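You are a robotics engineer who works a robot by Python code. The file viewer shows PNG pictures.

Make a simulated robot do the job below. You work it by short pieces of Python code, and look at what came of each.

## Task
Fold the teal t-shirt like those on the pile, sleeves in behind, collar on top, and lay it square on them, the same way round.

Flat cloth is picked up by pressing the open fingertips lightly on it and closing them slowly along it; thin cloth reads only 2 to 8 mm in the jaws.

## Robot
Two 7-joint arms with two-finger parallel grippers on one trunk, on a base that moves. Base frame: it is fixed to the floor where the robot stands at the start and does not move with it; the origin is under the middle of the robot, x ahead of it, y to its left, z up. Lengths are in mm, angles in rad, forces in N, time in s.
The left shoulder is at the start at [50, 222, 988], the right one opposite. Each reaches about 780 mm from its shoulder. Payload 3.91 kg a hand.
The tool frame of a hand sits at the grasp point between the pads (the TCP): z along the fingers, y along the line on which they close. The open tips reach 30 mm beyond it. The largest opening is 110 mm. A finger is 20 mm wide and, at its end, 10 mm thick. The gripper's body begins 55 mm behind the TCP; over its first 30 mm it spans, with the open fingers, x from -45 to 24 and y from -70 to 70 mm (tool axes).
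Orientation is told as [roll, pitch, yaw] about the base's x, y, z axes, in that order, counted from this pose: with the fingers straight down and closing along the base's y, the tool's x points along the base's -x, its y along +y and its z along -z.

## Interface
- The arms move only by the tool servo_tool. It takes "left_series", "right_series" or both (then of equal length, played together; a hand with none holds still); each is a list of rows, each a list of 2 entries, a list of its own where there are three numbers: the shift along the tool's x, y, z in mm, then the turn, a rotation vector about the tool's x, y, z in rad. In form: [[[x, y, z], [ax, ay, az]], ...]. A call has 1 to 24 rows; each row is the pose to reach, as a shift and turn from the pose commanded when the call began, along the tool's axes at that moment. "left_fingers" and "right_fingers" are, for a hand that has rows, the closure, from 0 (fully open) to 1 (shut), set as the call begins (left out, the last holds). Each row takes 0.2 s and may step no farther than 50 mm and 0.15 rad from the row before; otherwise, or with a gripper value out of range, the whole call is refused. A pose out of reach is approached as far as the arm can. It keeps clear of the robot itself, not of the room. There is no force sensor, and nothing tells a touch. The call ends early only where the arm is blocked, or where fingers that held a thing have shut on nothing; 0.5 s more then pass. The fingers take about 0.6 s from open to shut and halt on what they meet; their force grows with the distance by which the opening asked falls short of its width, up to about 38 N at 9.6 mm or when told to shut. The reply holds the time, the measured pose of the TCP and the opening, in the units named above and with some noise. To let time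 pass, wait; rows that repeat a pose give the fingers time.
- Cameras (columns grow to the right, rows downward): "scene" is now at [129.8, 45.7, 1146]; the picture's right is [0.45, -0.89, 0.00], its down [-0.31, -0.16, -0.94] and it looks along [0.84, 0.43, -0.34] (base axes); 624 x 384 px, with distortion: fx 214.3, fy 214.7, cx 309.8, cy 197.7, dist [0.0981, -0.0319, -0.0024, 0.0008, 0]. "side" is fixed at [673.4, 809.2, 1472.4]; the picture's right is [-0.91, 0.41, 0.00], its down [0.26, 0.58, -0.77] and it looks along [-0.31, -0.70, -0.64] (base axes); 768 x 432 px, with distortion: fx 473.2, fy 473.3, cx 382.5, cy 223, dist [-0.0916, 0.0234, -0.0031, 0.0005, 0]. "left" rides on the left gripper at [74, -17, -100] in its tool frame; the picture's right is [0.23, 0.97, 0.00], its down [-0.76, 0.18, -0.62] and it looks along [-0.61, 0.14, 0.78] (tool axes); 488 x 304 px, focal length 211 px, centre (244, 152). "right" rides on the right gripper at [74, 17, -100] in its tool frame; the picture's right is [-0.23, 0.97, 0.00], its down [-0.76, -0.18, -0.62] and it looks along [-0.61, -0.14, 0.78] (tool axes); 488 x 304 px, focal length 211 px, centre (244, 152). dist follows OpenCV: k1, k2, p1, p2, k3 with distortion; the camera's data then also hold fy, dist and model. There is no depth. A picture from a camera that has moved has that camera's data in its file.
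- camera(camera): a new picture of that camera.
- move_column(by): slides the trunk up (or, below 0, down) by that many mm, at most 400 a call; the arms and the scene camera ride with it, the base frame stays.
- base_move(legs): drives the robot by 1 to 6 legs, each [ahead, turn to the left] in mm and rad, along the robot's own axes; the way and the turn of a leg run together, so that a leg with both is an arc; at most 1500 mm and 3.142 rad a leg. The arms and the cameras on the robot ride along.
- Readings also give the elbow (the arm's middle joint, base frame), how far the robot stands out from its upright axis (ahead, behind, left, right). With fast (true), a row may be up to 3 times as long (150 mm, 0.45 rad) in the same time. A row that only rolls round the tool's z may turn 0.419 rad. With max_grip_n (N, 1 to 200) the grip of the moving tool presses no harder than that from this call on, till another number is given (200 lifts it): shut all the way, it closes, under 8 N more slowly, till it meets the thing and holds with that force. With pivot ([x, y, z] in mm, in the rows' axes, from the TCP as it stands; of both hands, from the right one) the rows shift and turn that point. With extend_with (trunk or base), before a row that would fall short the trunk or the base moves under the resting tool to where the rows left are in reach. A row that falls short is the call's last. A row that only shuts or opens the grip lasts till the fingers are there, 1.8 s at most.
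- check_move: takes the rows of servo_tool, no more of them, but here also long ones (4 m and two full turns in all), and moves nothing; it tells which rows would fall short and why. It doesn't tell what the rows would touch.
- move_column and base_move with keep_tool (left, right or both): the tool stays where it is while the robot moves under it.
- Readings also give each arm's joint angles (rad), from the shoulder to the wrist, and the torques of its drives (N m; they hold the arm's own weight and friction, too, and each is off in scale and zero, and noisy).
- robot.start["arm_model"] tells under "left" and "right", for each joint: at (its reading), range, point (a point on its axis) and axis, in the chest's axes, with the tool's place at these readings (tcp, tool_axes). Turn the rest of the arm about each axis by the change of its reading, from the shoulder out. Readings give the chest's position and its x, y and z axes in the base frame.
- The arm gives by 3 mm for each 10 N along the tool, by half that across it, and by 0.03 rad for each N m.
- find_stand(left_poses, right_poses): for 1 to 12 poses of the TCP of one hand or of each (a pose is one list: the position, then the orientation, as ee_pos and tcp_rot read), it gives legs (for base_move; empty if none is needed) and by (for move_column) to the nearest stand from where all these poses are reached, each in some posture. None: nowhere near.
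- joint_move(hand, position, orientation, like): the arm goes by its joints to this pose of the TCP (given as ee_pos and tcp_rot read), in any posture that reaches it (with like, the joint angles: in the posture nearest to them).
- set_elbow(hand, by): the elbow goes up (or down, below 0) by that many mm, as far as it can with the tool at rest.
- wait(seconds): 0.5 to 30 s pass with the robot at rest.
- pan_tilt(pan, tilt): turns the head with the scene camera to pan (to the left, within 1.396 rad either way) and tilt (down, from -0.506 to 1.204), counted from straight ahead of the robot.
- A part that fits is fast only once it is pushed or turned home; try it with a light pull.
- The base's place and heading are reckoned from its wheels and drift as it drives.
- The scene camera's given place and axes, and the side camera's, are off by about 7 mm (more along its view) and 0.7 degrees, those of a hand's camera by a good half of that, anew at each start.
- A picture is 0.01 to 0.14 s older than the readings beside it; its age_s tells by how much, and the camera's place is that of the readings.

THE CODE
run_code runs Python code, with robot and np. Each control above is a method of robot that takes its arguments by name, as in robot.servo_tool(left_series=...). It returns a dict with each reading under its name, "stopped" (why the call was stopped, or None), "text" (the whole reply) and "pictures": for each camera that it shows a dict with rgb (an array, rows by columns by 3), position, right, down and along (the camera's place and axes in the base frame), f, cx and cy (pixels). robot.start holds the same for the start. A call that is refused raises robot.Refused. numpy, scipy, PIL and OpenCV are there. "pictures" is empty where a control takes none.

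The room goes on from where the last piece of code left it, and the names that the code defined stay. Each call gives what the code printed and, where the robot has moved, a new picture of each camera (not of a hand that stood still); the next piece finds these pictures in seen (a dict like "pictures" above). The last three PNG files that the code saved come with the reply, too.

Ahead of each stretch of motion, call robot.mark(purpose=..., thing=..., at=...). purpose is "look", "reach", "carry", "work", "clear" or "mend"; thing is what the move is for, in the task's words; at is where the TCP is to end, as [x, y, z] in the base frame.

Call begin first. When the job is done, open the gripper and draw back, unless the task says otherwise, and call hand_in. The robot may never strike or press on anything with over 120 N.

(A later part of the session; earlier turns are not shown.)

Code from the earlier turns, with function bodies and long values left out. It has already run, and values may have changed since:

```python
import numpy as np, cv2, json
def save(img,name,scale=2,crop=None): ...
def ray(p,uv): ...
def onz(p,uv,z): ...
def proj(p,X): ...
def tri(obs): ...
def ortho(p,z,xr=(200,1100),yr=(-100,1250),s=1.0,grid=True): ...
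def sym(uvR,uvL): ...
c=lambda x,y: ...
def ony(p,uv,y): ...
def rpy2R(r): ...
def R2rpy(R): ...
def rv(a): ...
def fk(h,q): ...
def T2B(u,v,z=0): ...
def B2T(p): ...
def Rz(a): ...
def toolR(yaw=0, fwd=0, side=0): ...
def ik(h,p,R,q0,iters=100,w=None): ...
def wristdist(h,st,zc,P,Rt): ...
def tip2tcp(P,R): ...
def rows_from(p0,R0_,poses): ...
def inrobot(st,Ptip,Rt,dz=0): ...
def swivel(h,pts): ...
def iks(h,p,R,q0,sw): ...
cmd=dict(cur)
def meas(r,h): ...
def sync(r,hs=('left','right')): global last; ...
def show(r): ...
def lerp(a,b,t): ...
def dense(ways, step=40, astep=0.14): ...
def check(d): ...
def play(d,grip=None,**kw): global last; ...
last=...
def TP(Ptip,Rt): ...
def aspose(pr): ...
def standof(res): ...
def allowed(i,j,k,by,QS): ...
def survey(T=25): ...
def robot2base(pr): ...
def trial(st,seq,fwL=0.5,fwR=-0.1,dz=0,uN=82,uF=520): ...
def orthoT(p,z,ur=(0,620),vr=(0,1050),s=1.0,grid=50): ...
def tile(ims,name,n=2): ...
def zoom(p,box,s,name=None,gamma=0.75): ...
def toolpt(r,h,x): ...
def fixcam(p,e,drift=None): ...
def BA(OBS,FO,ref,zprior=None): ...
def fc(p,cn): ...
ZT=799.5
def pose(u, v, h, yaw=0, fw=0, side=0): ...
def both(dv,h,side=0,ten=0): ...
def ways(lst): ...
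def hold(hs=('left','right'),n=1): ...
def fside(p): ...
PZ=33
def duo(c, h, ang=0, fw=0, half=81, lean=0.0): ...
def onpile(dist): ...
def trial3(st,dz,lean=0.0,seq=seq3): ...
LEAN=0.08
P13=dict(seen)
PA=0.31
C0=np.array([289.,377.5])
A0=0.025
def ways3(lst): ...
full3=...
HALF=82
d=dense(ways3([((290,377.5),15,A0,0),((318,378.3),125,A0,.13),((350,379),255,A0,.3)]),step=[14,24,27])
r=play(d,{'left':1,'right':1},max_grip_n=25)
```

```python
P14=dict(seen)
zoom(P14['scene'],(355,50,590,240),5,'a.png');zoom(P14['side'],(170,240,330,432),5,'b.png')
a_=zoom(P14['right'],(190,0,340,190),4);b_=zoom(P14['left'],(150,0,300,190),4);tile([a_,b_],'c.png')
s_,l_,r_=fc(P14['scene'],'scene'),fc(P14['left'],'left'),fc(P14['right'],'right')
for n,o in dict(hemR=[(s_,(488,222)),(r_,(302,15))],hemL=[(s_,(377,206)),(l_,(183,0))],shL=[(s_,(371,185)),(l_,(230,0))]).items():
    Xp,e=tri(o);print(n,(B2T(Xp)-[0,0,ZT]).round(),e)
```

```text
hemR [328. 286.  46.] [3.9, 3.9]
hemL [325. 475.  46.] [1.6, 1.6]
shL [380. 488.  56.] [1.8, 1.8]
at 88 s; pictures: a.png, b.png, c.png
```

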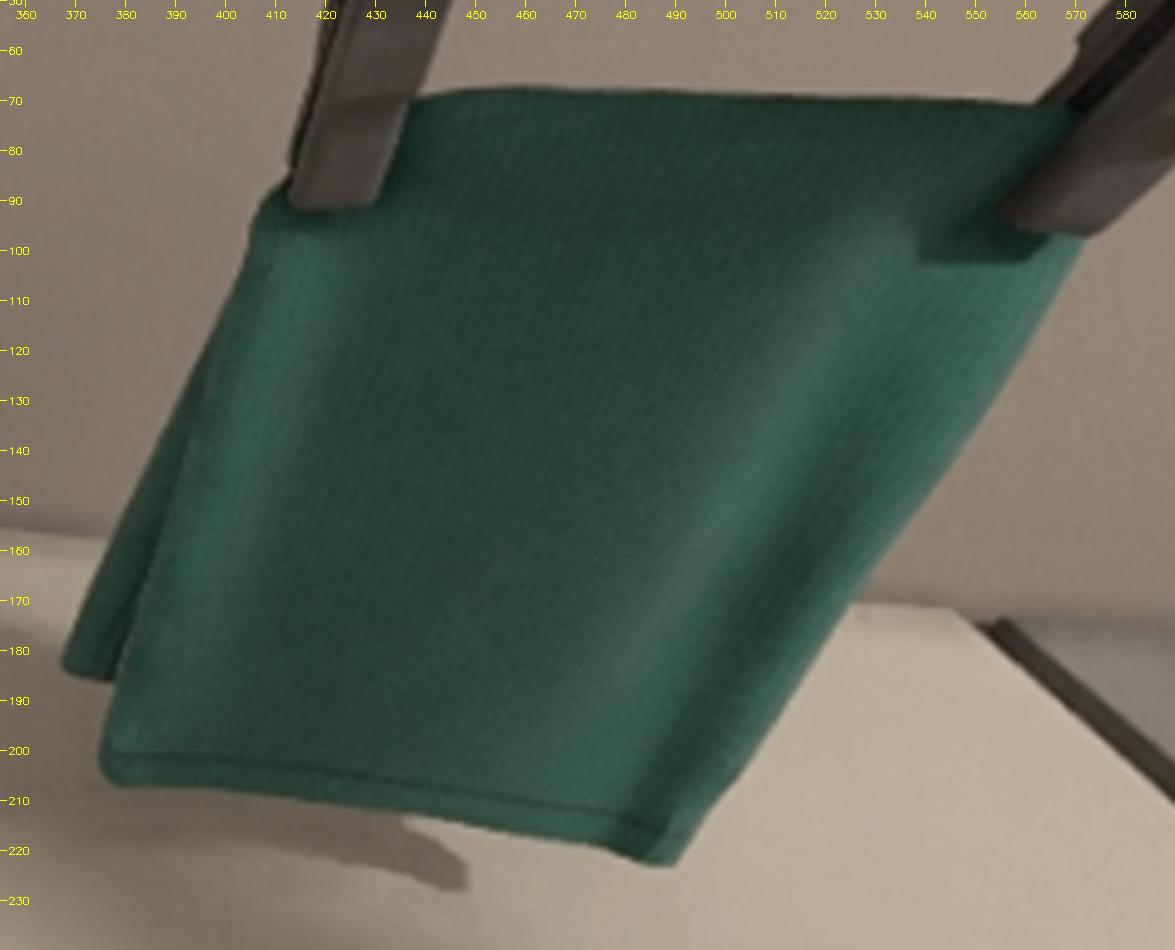

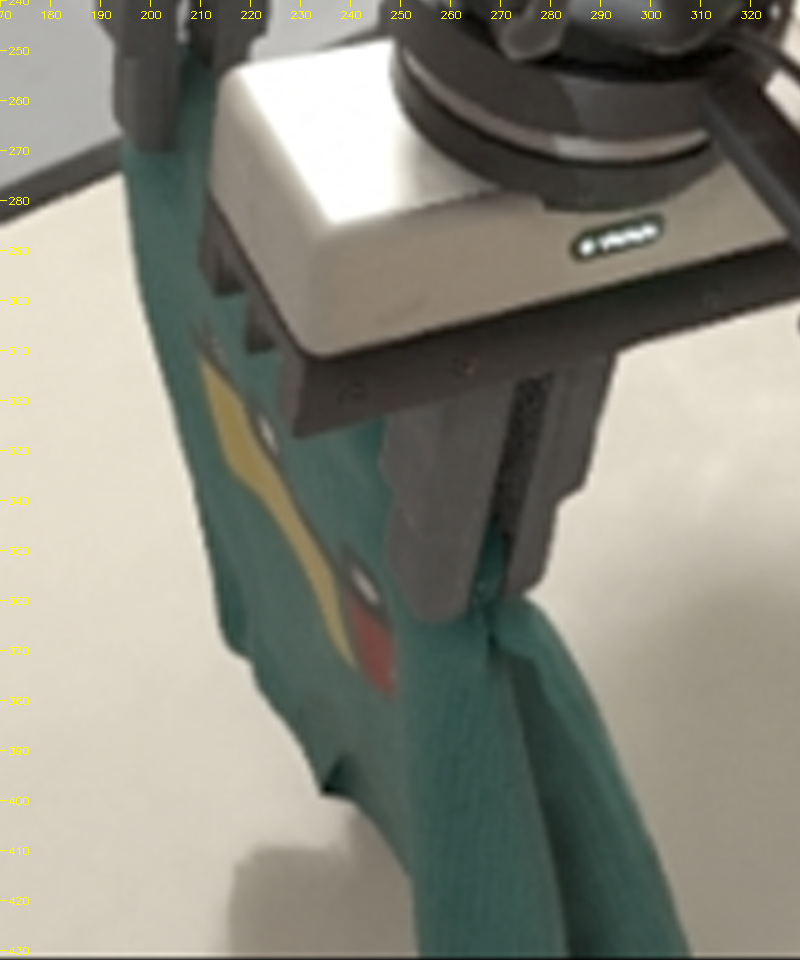

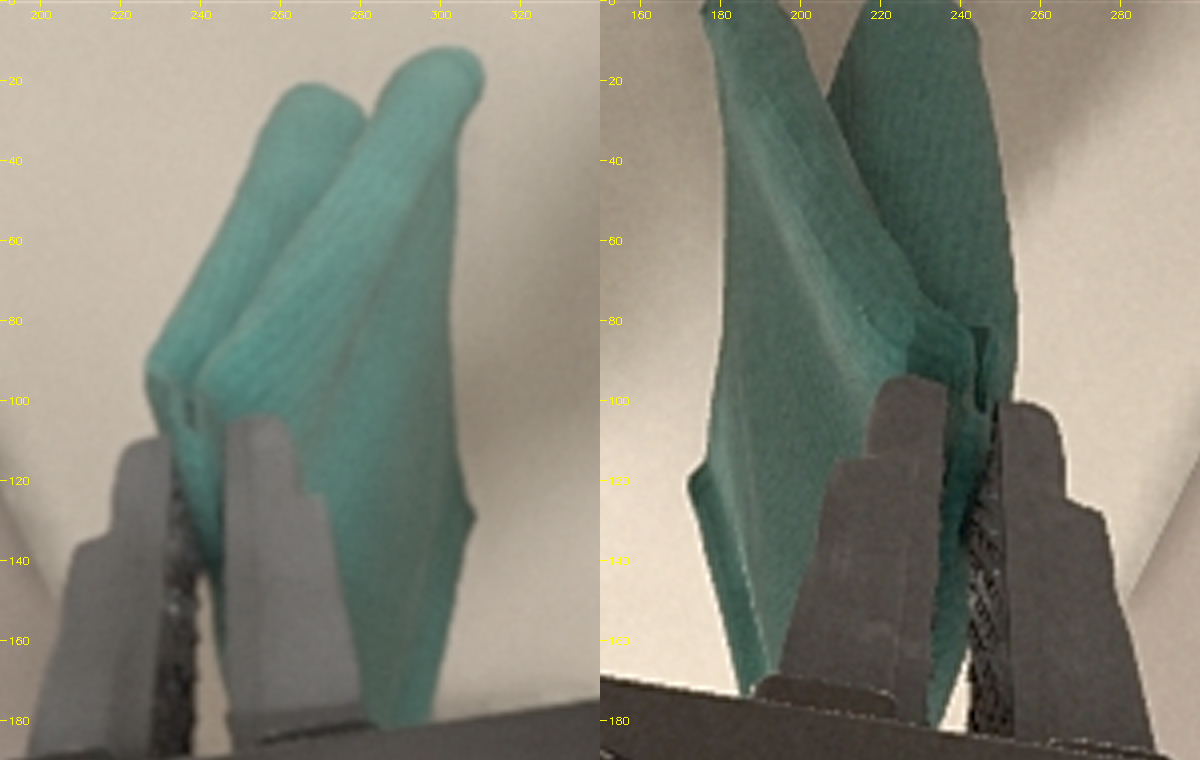

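```python
lay=[(onpile(246),PZ+202,PA,.75),(onpile(215),PZ+180,PA,.72),(onpile(130),PZ+102,PA,.62),(onpile(45),PZ+32,PA,.5),(onpile(17),PZ+16,PA,.45)]
car=[((372,420),275,.06,.42),((410,580),283,.18,.6),((435,740),280,.28,.72),(onpile(256),PZ+238,PA,.75)]
print(check(dense(ways3(car+lay+[(onpile(0),PZ+50,PA,.45),(onpile(-10),PZ+120,PA,.3)]),step=150,astep=.5)))
d=dense(ways3(car),step=[20,32,32,20]);print(len(d['left']),check(d))
```

```text
every row is in reach
20 every row is in reach
at 89 s; pictures: scene, side
```

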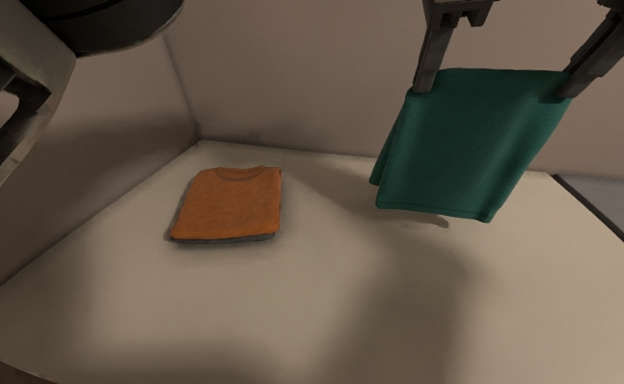

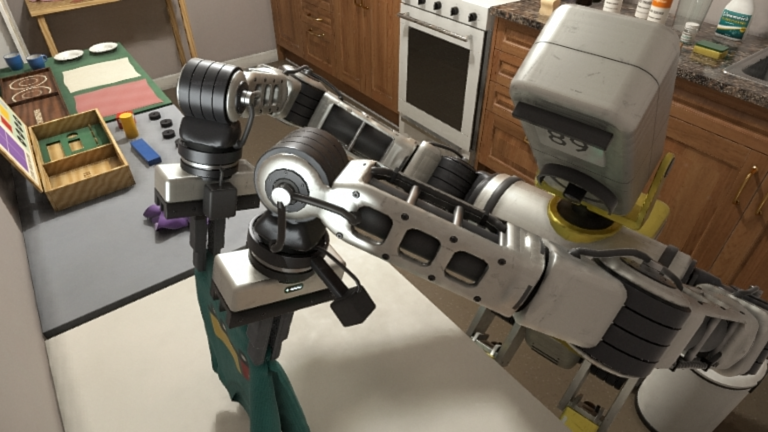

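```python
def tochest(pr,r=None,dz=0,dx=0):
    r=r or last;ch=np.array(r['chest position']);h=r['robot x, y, heading'][2]
    return Rz(-h)@(pr[0]-ch)-[dx,0,dz],Rz(-h)@pr[1]
def fromchest(p,dz=0,dx=0): return np.array(last['chest position'])+Rz(last['robot x, y, heading'][2])@(p+[dx,0,dz])
ret=[(onpile(0),PZ+50,PA,.45),(onpile(-10),PZ+120,PA,.3)]
dd=dense(ways3(car+lay+ret),step=30)
q=np.array(last['left_joint angles'])
for i,pr in enumerate(dd['left']):
    p,R=tochest(pr);q,e,pts=ik('left',p,R,q)
    if i%3==0 or i>len(dd['left'])-8: print(i,B2T(pr[0]).round(),q,'E',B2T(fromchest(pts[3])).round(),'sw',round(swivel('left',pts),2),round(e,1))
for fw in [0.45,0.3]:
  pr=ways3([(onpile(17),PZ+16,PA,fw)])['left'][0]
  for dz,dx in [(0,0),(100,0),(0,-120),(0,-200)]:
    out=[]
    for sw in [0,0.4,0.8,1.3]:
        p,R=tochest(pr,dz=dz,dx=dx);qq,e,pts=iks('left',p,R,np.array([2.2,1.0,-2.1,2.0,1.9,-1.4,-0.5]),sw)
        out.append((round(swivel('left',pts),2),int(B2T(fromchest(pts[3],dz,dx))[1]),round(qq[0],2),round(qq[2],2)))
    print(fw,dz,dx,[tuple(float(x) for x in o) for o in out])
```

```text
0 [ 347.  483. 1093.] [ 2.16 -0.22 -1.53  0.83  1.82 -1.61 -0.65] E [ 104.  703. 1172.] sw 0.34 0.0
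3 [ 363.  556. 1104.] [ 2.18  0.02 -1.57  1.08  1.75 -1.53 -0.6 ] E [  98.  771. 1181.] sw 0.32 0.0
6 [ 374.  634. 1107.] [ 2.17  0.23 -1.6   1.25  1.67 -1.47 -0.6 ] E [  83.  833. 1178.] sw 0.28 0.0
9 [ 383.  712. 1106.] [ 2.17  0.41 -1.64  1.34  1.6  -1.42 -0.64] E [  63.  883. 1168.] sw 0.21 0.0
12 [ 390.  790. 1104.] [ 2.15  0.57 -1.67  1.38  1.53 -1.36 -0.72] E [  40.  922. 1154.] sw 0.14 0.0
15 [ 395.  869. 1096.] [ 2.13  0.7  -1.69  1.34  1.49 -1.3  -0.84] E [  20.  952. 1136.] sw 0.06 0.0
18 [ 387.  892. 1057.] [ 2.08  0.81 -1.72  1.46  1.44 -1.23 -0.81] E [   3.  973. 1116.] sw 0.06 0.0
21 [ 339.  877. 1017.] [ 2.08  0.94 -1.74  1.73  1.41 -1.26 -0.67] E [ -26.  995. 1101.] sw 0.06 0.0
24 [280. 858. 960.] [ 2.05  1.08 -1.79  2.02  1.37 -1.28 -0.52] E [ -58. 1013. 1081.] sw 0.07 0.0
27 [221. 839. 909.] [ 2.01  1.19 -1.83  2.24  1.34 -1.3  -0.39] E [ -83. 1024. 1062.] sw 0.07 0.0
29 [189. 829. 884.] [ 1.99  1.24 -1.86  2.35  1.32 -1.31 -0.33] E [ -96. 1028. 1053.] sw 0.08 0.0
30 [176. 825. 876.] [ 1.98  1.26 -1.87  2.39  1.33 -1.32 -0.32] E [-100. 1029. 1050.] sw 0.07 0.0
31 [168. 822. 893.] [ 2.03  1.27 -1.83  2.41  1.39 -1.37 -0.32] E [-105. 1029. 1054.] sw 0.05 0.0
32 [160. 819. 910.] [ 2.07  1.28 -1.8   2.42  1.45 -1.41 -0.32] E [-109. 1029. 1058.] sw 0.03 0.0
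33 [158. 819. 934.] [ 2.13  1.25 -1.76  2.37  1.59 -1.47 -0.36] E [-105. 1026. 1068.] sw 0.02 0.0
34 [156. 818. 958.] [ 2.17  1.21 -1.72  2.3   1.71 -1.54 -0.39] E [ -99. 1023. 1079.] sw 0.0 0.0
35 [154. 818. 982.] [ 2.21  1.18 -1.69  2.22  1.82 -1.61 -0.42] E [ -93. 1020. 1089.] sw -0.01 0.0
0.45 0 0 [(0.0, 1030.0, 1.76, -1.62), (0.39, 1007.0, 2.58, -2.55), (0.39, 1007.0, 2.58, -2.55), (0.39, 1007.0, 2.58, -2.55)]
0.45 100 0 [(0.0, 1028.0, 1.23, -1.48), (0.4, 1016.0, 2.13, -2.48), (0.45, 1012.0, 2.18, -2.55), (0.45, 1012.0, 2.18, -2.55)]
0.45 0 -120 [(0.0, 983.0, 1.68, -1.58), (0.4, 963.0, 2.2, -2.25), (0.65, 935.0, 2.4, -2.55), (0.65, 935.0, 2.4, -2.55)]
0.45 0 -200 [(0.0, 937.0, 1.65, -1.58), (0.4, 921.0, 2.02, -2.13), (0.78, 883.0, 2.25, -2.55), (0.78, 882.0, 2.25, -2.55)]
0.3 0 0 [(0.0, 1026.0, 1.79, -1.62), (0.4, 1002.0, 2.53, -2.48), (0.45, 996.0, 2.58, -2.55), (0.45, 996.0, 2.58, -2.55)]
0.3 100 0 [(0.0, 1026.0, 1.33, -1.51), (0.4, 1012.0, 2.13, -2.42), (0.49, 1004.0, 2.22, -2.55), (0.49, 1004.0, 2.22, -2.55)]
0.3 0 -120 [(0.0, 974.0, 1.7, -1.59), (0.4, 955.0, 2.16, -2.21), (0.69, 922.0, 2.37, -2.55), (0.69, 922.0, 2.37, -2.55)]
0.3 0 -200 [(0.0, 922.0, 1.67, -1.58), (0.4, 907.0, 1.98, -2.09), (0.8, 870.0, 2.2, -2.53), (0.82, 868.0, 2.2, -2.55)]
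at 89 s; pictures: none, as the robot has not moved
```

```python
def plan(fwf): 
    car=[((400,700),283,.33,.7),(onpile(250),PZ+238,PA,fwf)]
    lay=[(onpile(240),PZ+200,PA,fwf),(onpile(212),PZ+178,PA,fwf-.06),(onpile(130),PZ+102,PA,.65),(onpile(45),PZ+32,PA,.45),(onpile(17),PZ+16,PA,.38)]
    return car,lay,[(onpile(0),PZ+50,PA,.38),(onpile(0),PZ+120,PA,.3)]
for leg in [[-60,0.4],[-70,0.35],[-50,0.45],[-80,0.4]]:
  (uu,vv),psi=standof({'legs':[leg]});st_=(uu,vv,psi)
  for dz in [0,60]:
    for fwf in [0.85,1.0]:
        sq=sum(plan(fwf),[]);L=[];Rr=[]
        for x in sq:
            a,b=duo(*x,half=HALF,lean=LEAN);L.append(robot2base(inrobot(st_,*a,dz)));Rr.append(robot2base(inrobot(st_,*b,dz)))
        t=robot.check_move(left_series=rows_from(*cmd['left'],L),right_series=rows_from(*cmd['right'],Rr))['text'][:110]
        q=np.array(last['left_joint angles']);ev=[]
        for pr in L:
            p,R=tochest(pr);q,e,pts=iks('left',p,R,q,0.0);ev.append(int((np.array([uu,vv,0])+Rz(psi)@pts[3])[1]))
        print(leg,st_,dz,fwf,t,'elbow v max',max(ev))
```

```text
[-60, 0.4] (np.float64(-203.0), np.float64(485.0), np.float64(0.604)) 0 0.85 left hand would fall short: row 2 (row 2: the arm is stretched; short by 49.0 mm and 0.052 rad; another postur elbow v max 960
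[-60, 0.4] (np.float64(-203.0), np.float64(485.0), np.float64(0.604)) 0 1.0 right hand would fall short: row 8, 9 (row 8: joint 6, 7 at its end (1 is at the shoulder); short by 28.0 mm a elbow v max 960
[-60, 0.4] (np.float64(-203.0), np.float64(485.0), np.float64(0.604)) 60 0.85 right hand would fall short: row 9 (row 9: joint 6, 7 at its end (1 is at the shoulder); short by 65.0 mm and  elbow v max 963
[-60, 0.4] (np.float64(-203.0), np.float64(485.0), np.float64(0.604)) 60 1.0 right hand would fall short: row 9 (row 9: joint 6, 7 at its end (1 is at the shoulder); short by 65.0 mm and  elbow v max 963
[-70, 0.35] (np.float64(-213.0), np.float64(483.0), np.float64(0.554)) 0 0.85 left hand would fall short: row 2 (row 2: the arm is stretched; short by 42.0 mm and 0.052 rad; another postur elbow v max 962
[-70, 0.35] (np.float64(-213.0), np.float64(483.0), np.float64(0.554)) 0 1.0 every row is in reach elbow v max 962
[-70, 0.35] (np.float64(-213.0), np.float64(483.0), np.float64(0.554)) 60 0.85 every row is in reach elbow v max 965
[-70, 0.35] (np.float64(-213.0), np.float64(483.0), np.float64(0.554)) 60 1.0 every row is in reach elbow v max 965
[-50, 0.45] (np.float64(-194.0), np.float64(488.0), np.float64(0.654)) 0 0.85 left hand would fall short: row 2 (row 2: the arm is stretched; short by 56.0 mm and 0.07 rad; another posture elbow v max 958
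[-50, 0.45] (np.float64(-194.0), np.float64(488.0), np.float64(0.654)) 0 1.0 right hand would fall short: row 7, 8, 9 (row 7: joint 6, 7 at its end (1 is at the shoulder); short by 16.0 m elbow v max 958
[-50, 0.45] (np.float64(-194.0), np.float64(488.0), np.float64(0.654)) 60 0.85 right hand would fall short: row 8, 9 (row 8: joint 6, 7 at its end (1 is at the shoulder); short by 19.0 mm a elbow v max 961
[-50, 0.45] (np.float64(-194.0), np.float64(488.0), np.float64(0.654)) 60 1.0 right hand would fall short: row 8, 9 (row 8: joint 6, 7 at its end (1 is at the shoulder); short by 19.0 mm a elbow v max 961
[-80, 0.4] (np.float64(-222.0), np.float64(478.0), np.float64(0.604)) 0 0.85 left hand would fall short: row 1, 2, 3 (row 1: the arm would meet the robot's body; short by 35.0 mm and 0.07 elbow v max 947
[-80, 0.4] (np.float64(-222.0), np.float64(478.0), np.float64(0.604)) 0 1.0 left hand would fall short: row 1, 2 (row 1: the arm would meet the robot's body; short by 35.0 mm and 0.07 ra elbow v max 947
[-80, 0.4] (np.float64(-222.0), np.float64(478.0), np.float64(0.604)) 60 0.85 left hand would fall short: row 2 (row 2: the arm is stretched; short by 49.0 mm and 0.052 rad; another postur elbow v max 950
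[-80, 0.4] (np.float64(-222.0), np.float64(478.0), np.float64(0.604)) 60 1.0 every row is in reach elbow v max 950
at 89 s; pictures: scene, side
```

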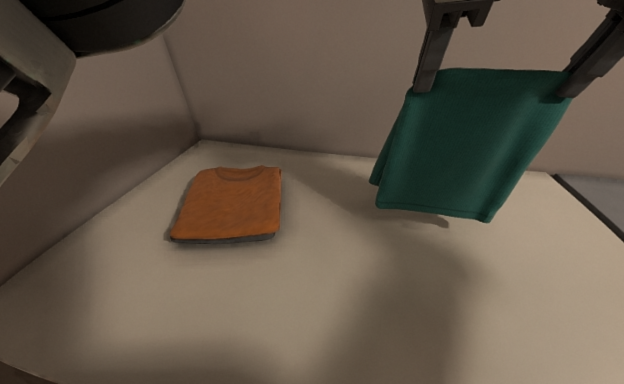

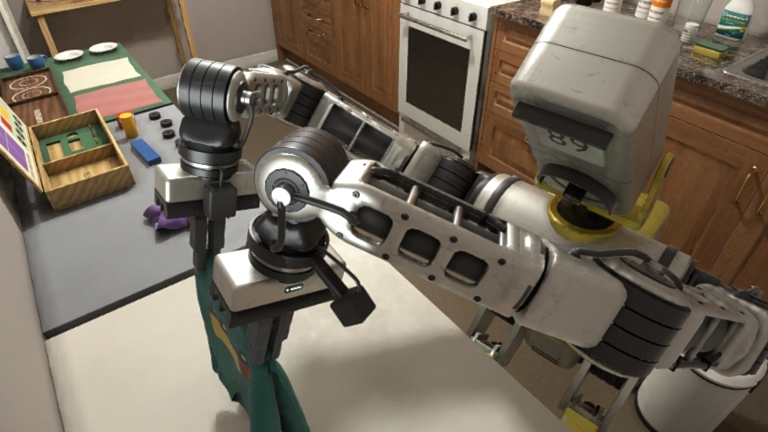

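```python
robot.mark(purpose='carry',thing='teal t-shirt, onto the pile',at=ways3([(onpile(250),PZ+238,PA,.95)])['left'][0][0].tolist())
r=robot.move_column(by=55);sync(r)
r=robot.base_move(legs=[[-75,0.33]]);sync(r);show(r);print(standof({'legs':[]}))
P15={k:robot.camera(camera=k)['pictures'][k] for k in ['scene','left']}
tile([orthoT(p,ZT+32,(130,480),(590,930),2.2) for p in [fc(P15['scene'],'scene'),fc(P13['scene'],'scene')]],'b.png',2)
```

```text
t 92.4 stopped None base [100.9, 408.5, 0.76] chest [100.3, 404.8, 1066.6] out [510.0, 290.0, 290.0, 530.0]
left tcp [ 539.9  621.  1138.8] tipT [ 265.7  594.6 1110.2] err [0. 0. 0.] [0. 0. 0.] w 6.7 
    q [2.152, -0.298, -1.517, 0.726, 1.861, -1.644, -0.688] elbT [ -36.  724. 1221.] tq [11.11, 5.26, 2.76, -2.85, -0.26, 0.18, 0.12]
right tcp [ 631.8  479.3 1138.7] tipT [ 322.4  440.7 1110.1] err [0. 0. 0.] [0. 0. 0.] w 7.0 
    q [2.464, 1.014, -1.894, 1.656, -1.237, 1.712, 2.367] elbT [ 158.  164. 1198.] tq [10.01, -5.52, 5.27, -2.15, -0.24, -0.11, -0.13]
(array([-218.,  484.]), np.float64(0.537))
at 93 s; pictures: scene, right, left, side, b.png
```

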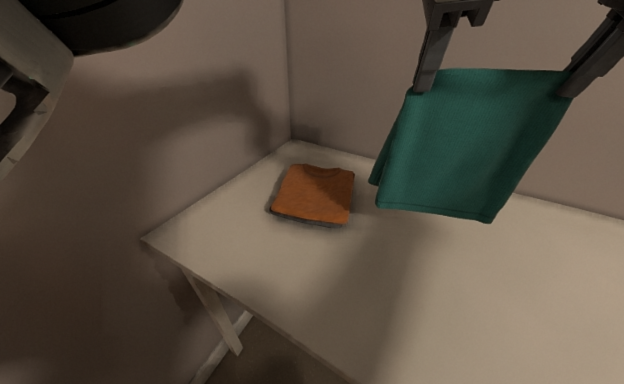

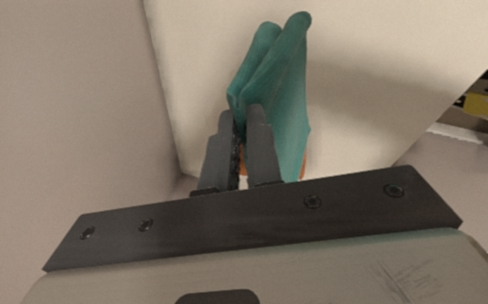

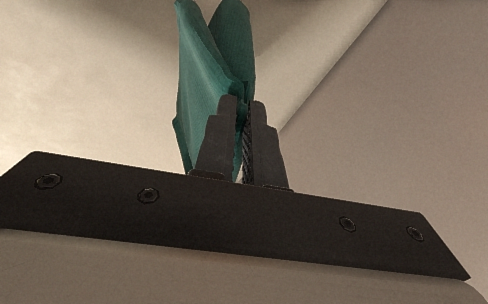

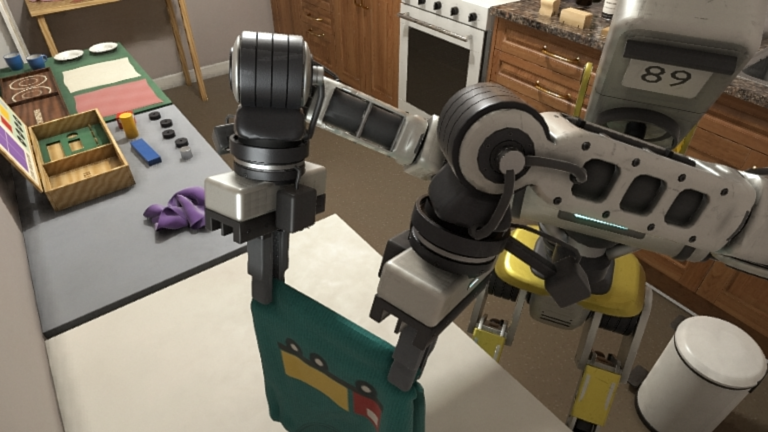

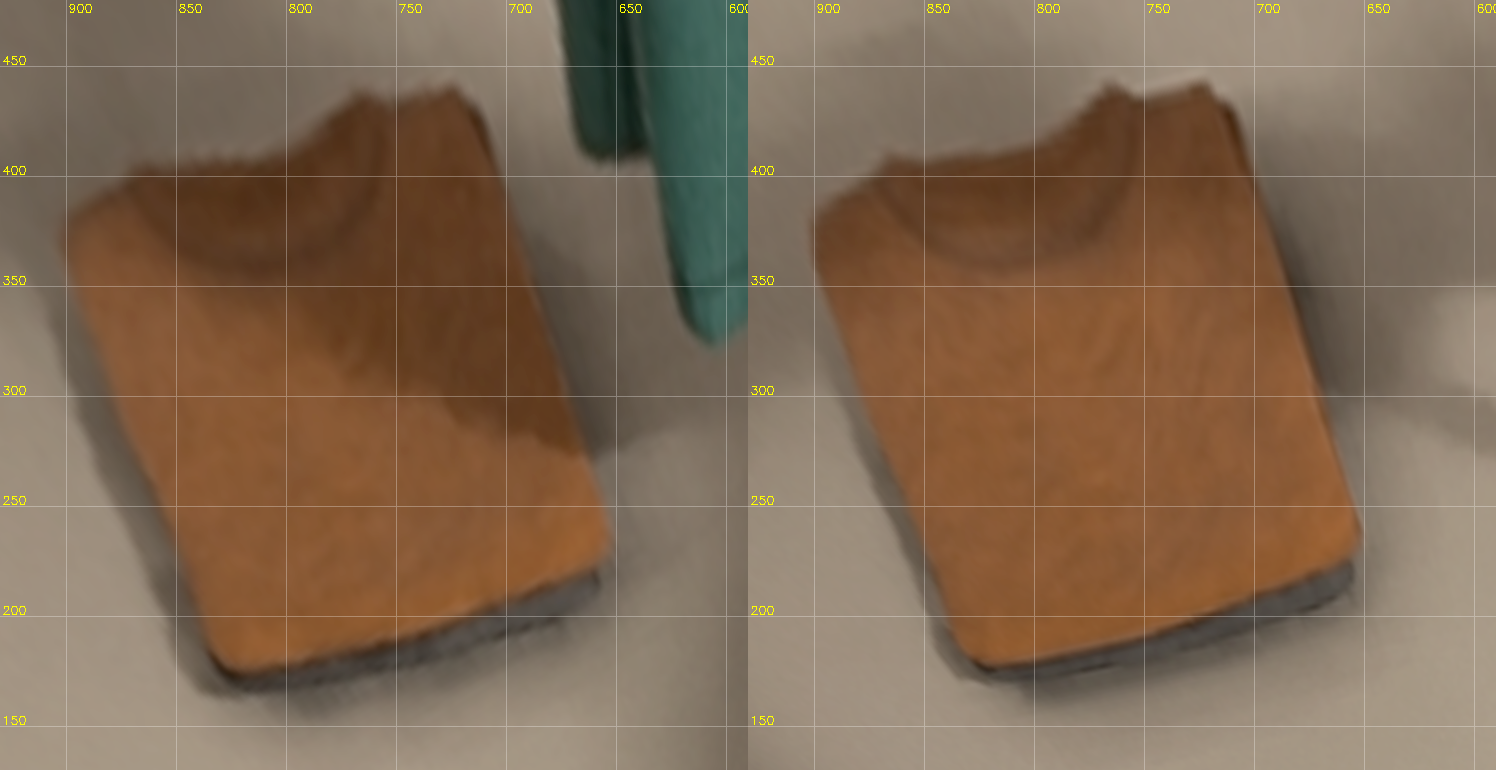

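```python
PN=np.array([196.,744.])
car,lay,ret=plan(0.95)
car=[((372,680),295,.33,.68),(onpile(244),PZ+238,PA,.95)]
print(check(dense(ways3(car+lay+ret),step=150,astep=.5)))
d=dense(ways3(car),step=[26,22]);t=check(d);print(len(d['left']),t)
if 'every row' in t:
    robot.mark(purpose='carry',thing='teal t-shirt, onto the pile',at=d['left'][-1][0].tolist())
    r=play(d);show(r)
```

```text
every row is in reach
14 every row is in reach
t 97.9 stopped None base [100.7, 408.3, 0.76] chest [100.2, 404.6, 1066.4] out [760.0, 290.0, 310.0, 360.0]
left tcp [ 594.1  937.3 1089.2] tipT [ 403.4  895.7 1071.9] err [ 0.2 -0.9  0.5] [ 0. -0.  0.] w 6.4 
    q [1.85, 0.143, -1.662, 0.761, 1.461, -0.833, -1.107] elbT [ -57.  863. 1147.] tq [15.97, 0.54, 3.93, -1.92, -0.3, 0.71, 0.02]
right tcp [ 678.8  792.5 1088.4] tipT [ 452.4  740.2 1070.9] err [-0.9 -0.4 -0.3] [ 0.  0. -0.] w 6.7 
    q [2.053, 0.267, -1.972, 1.126, -1.874, 1.016, 2.773] elbT [ 193.  396. 1195.] tq [16.67, 0.81, 4.53, -2.66, -0.83, -0.28, -0.03]
at 98 s; pictures: scene, right, left, side
```

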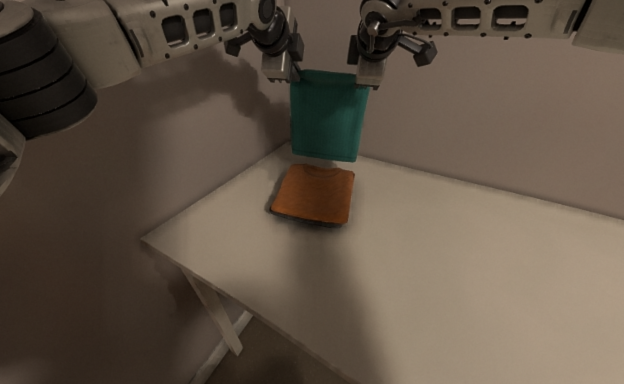

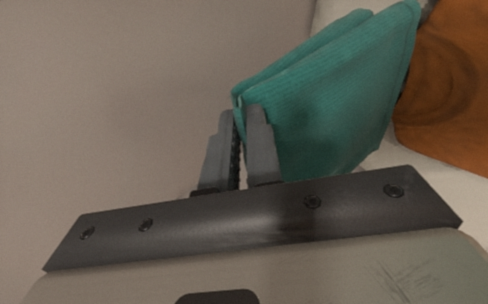

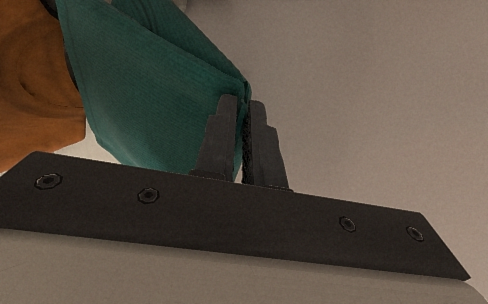

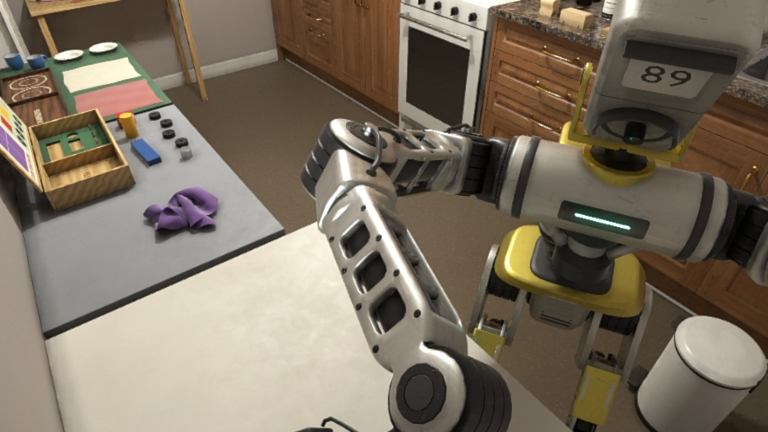

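```python
P16=dict(seen)
zoom(P16['scene'],(260,50,390,235),6,'a.png')
a_=zoom(P16['right'],(220,0,488,190),3.5);b_=zoom(P16['left'],(0,0,268,190),3.5);tile([a_,b_],'b.png')
tile([orthoT(p,ZT+32,(130,520),(590,930),1.6) for p in [fc(P16['scene'],'scene'),fc(P16['left'],'left'),fc(P16['right'],'right')]],'c.png',3)
def topile(Xb):
    t=B2T(Xb);dv=t[:2]-PN;return np.array([dv@[np.cos(PA),np.sin(PA)],dv@[-np.sin(PA),np.cos(PA)],t[2]-ZT]).round()
s_,l_,r_=fc(P16['scene'],'scene'),fc(P16['left'],'left'),fc(P16['right'],'right')
for n,o in dict(hemL_r=[(s_,(292.5,154)),(r_,(379,148))],hemR_l=[(s_,(355.5,161.5)),(l_,(97,141))],hemR_r=[(s_,(355.5,161.5)),(r_,(418,3))]).items():
    Xp,e=tri(o);print(n,topile(Xp),e)
```

```text
hemL_r [232.  97.  62.] [2.1, 2.1]
hemR_l [233. -96.  56.] [5.2, 5.2]
hemR_r [233. -96.  63.] [4.2, 4.2]
at 98 s; pictures: a.png, b.png, c.png
```

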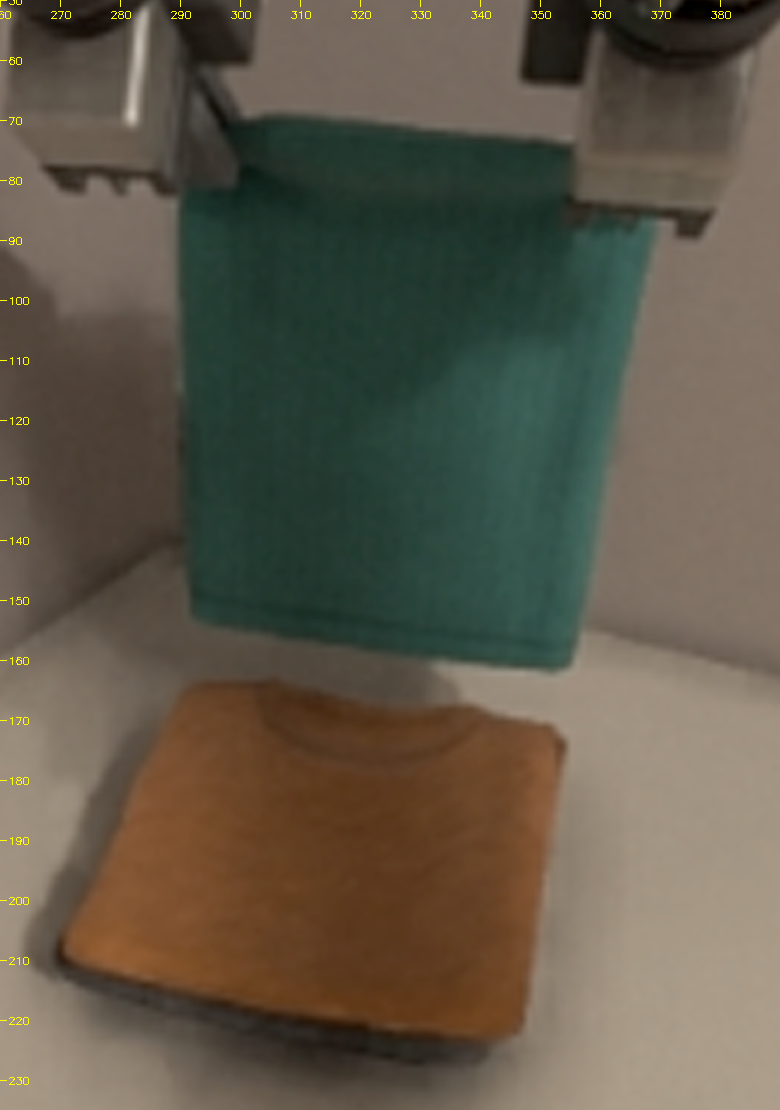

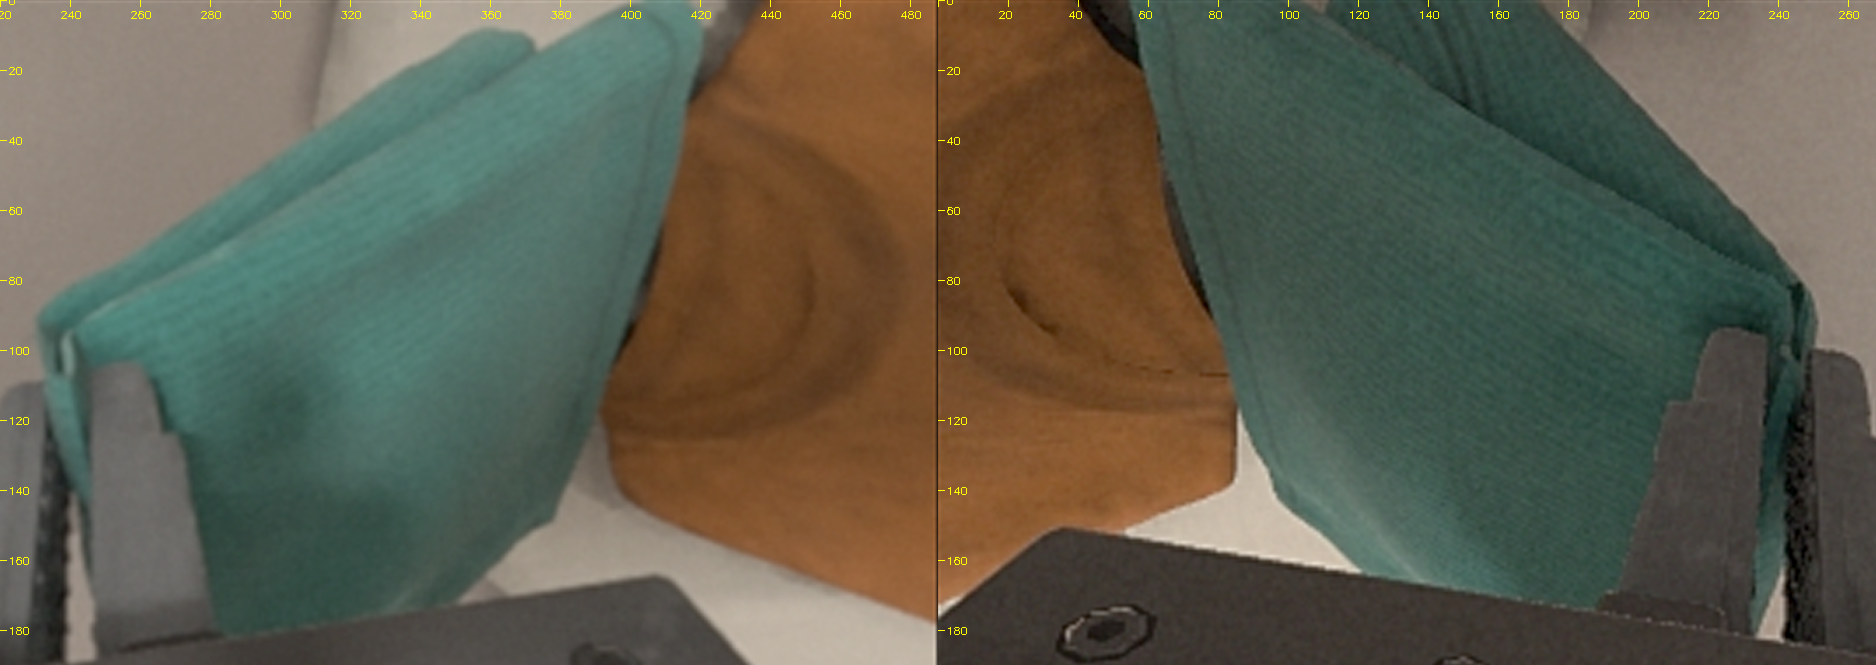

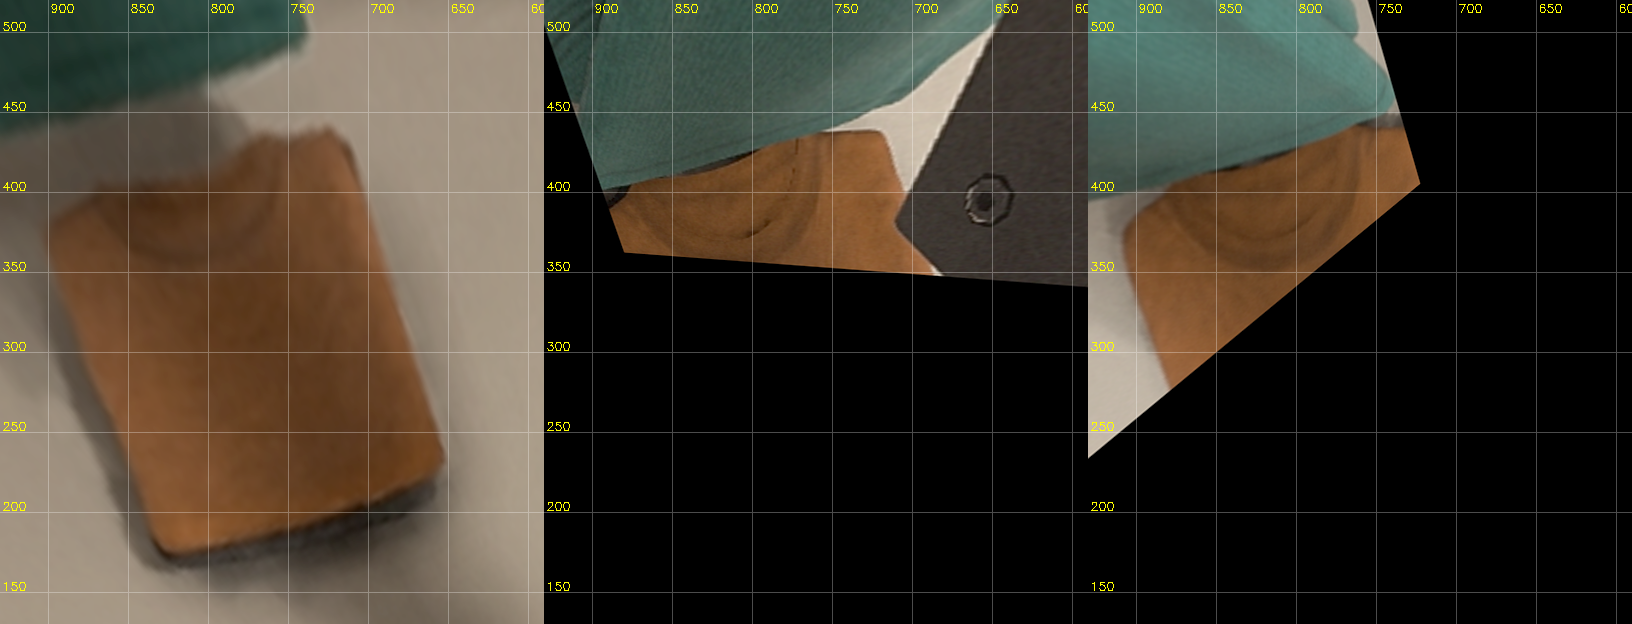

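```python
PN=np.array([196.,744.])+2*np.array([-np.sin(PA),np.cos(PA)])
lay=[(onpile(241),PZ+207,PA,.95),(onpile(212),PZ+183,PA,.92),(onpile(130),PZ+104,PA,.72),(onpile(48),PZ+34,PA,.5),(onpile(20),PZ+19,PA,.45)]
d=dense(ways3(lay),step=[16,14,18,18,12]);t=check(d);print(len(d['left']),t)
print(check(dense(ways3(lay+[(onpile(4),PZ+45,PA,.42),(onpile(0),PZ+75,PA,.4),(onpile(0),PZ+150,PA,.35)]),step=150,astep=.5)))
if 'every row' in t:
    robot.mark(purpose='carry',thing='teal t-shirt, onto the pile',at=d['left'][-1][0].tolist())
    r=play(d);show(r)
```

```text
20 every row is in reach
every row is in reach
t 104.2 stopped None base [100.7, 408.3, 0.76] chest [100.0, 404.4, 1067.2] out [550.0, 290.0, 440.0, 390.0]
left tcp [409.9 832.2 881.4] tipT [189.7 830.5 854.5] err [0.2 0.3 2.2] [ 0. -0.  0.] w 6.4 
    q [1.787, 0.597, -1.901, 1.765, 1.358, -1.011, -0.553] elbT [-151.  956. 1116.] tq [10.11, 0.1, 4.34, -0.96, 0.13, -0.28, 0.04]
right tcp [495.5 686.5 880.7] tipT [239.6 674.  853.9] err [ 0.  -0.   1.5] [ 0.01 -0.   -0.  ] w 7.0 
    q [1.21, 0.433, -1.208, 1.866, -2.295, 1.738, 3.011] elbT [217. 356. 975.] tq [12.23, -0.42, 4.65, 1.8, 0.17, 0.07, -0.06]
at 104 s; pictures: scene, right, left, side
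```

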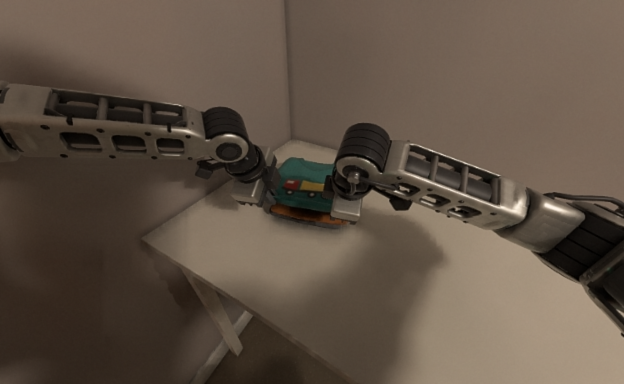

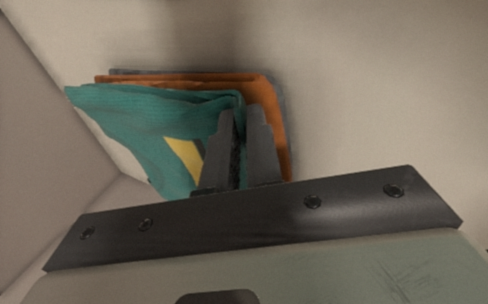

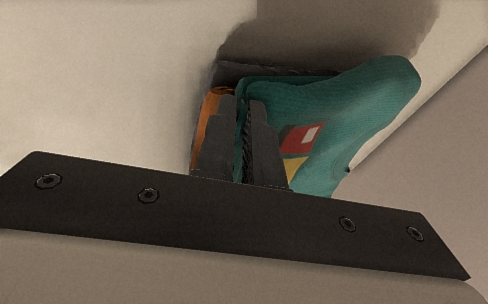

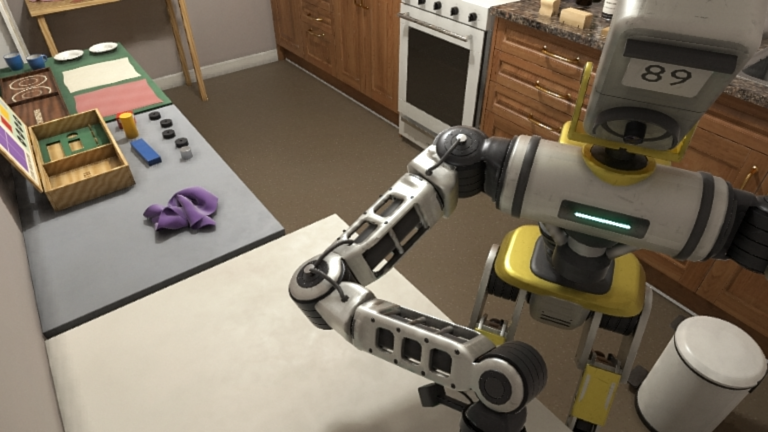

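```python
P17=dict(seen)
zoom(P17['scene'],(250,135,380,240),9,'a.png')
zoom(P17['right'],(50,50,310,210),5,'b.png');zoom(P17['left'],(180,40,440,200),5,'c.png')
```

```text
at 104 s; pictures: a.png, b.png, c.png
```

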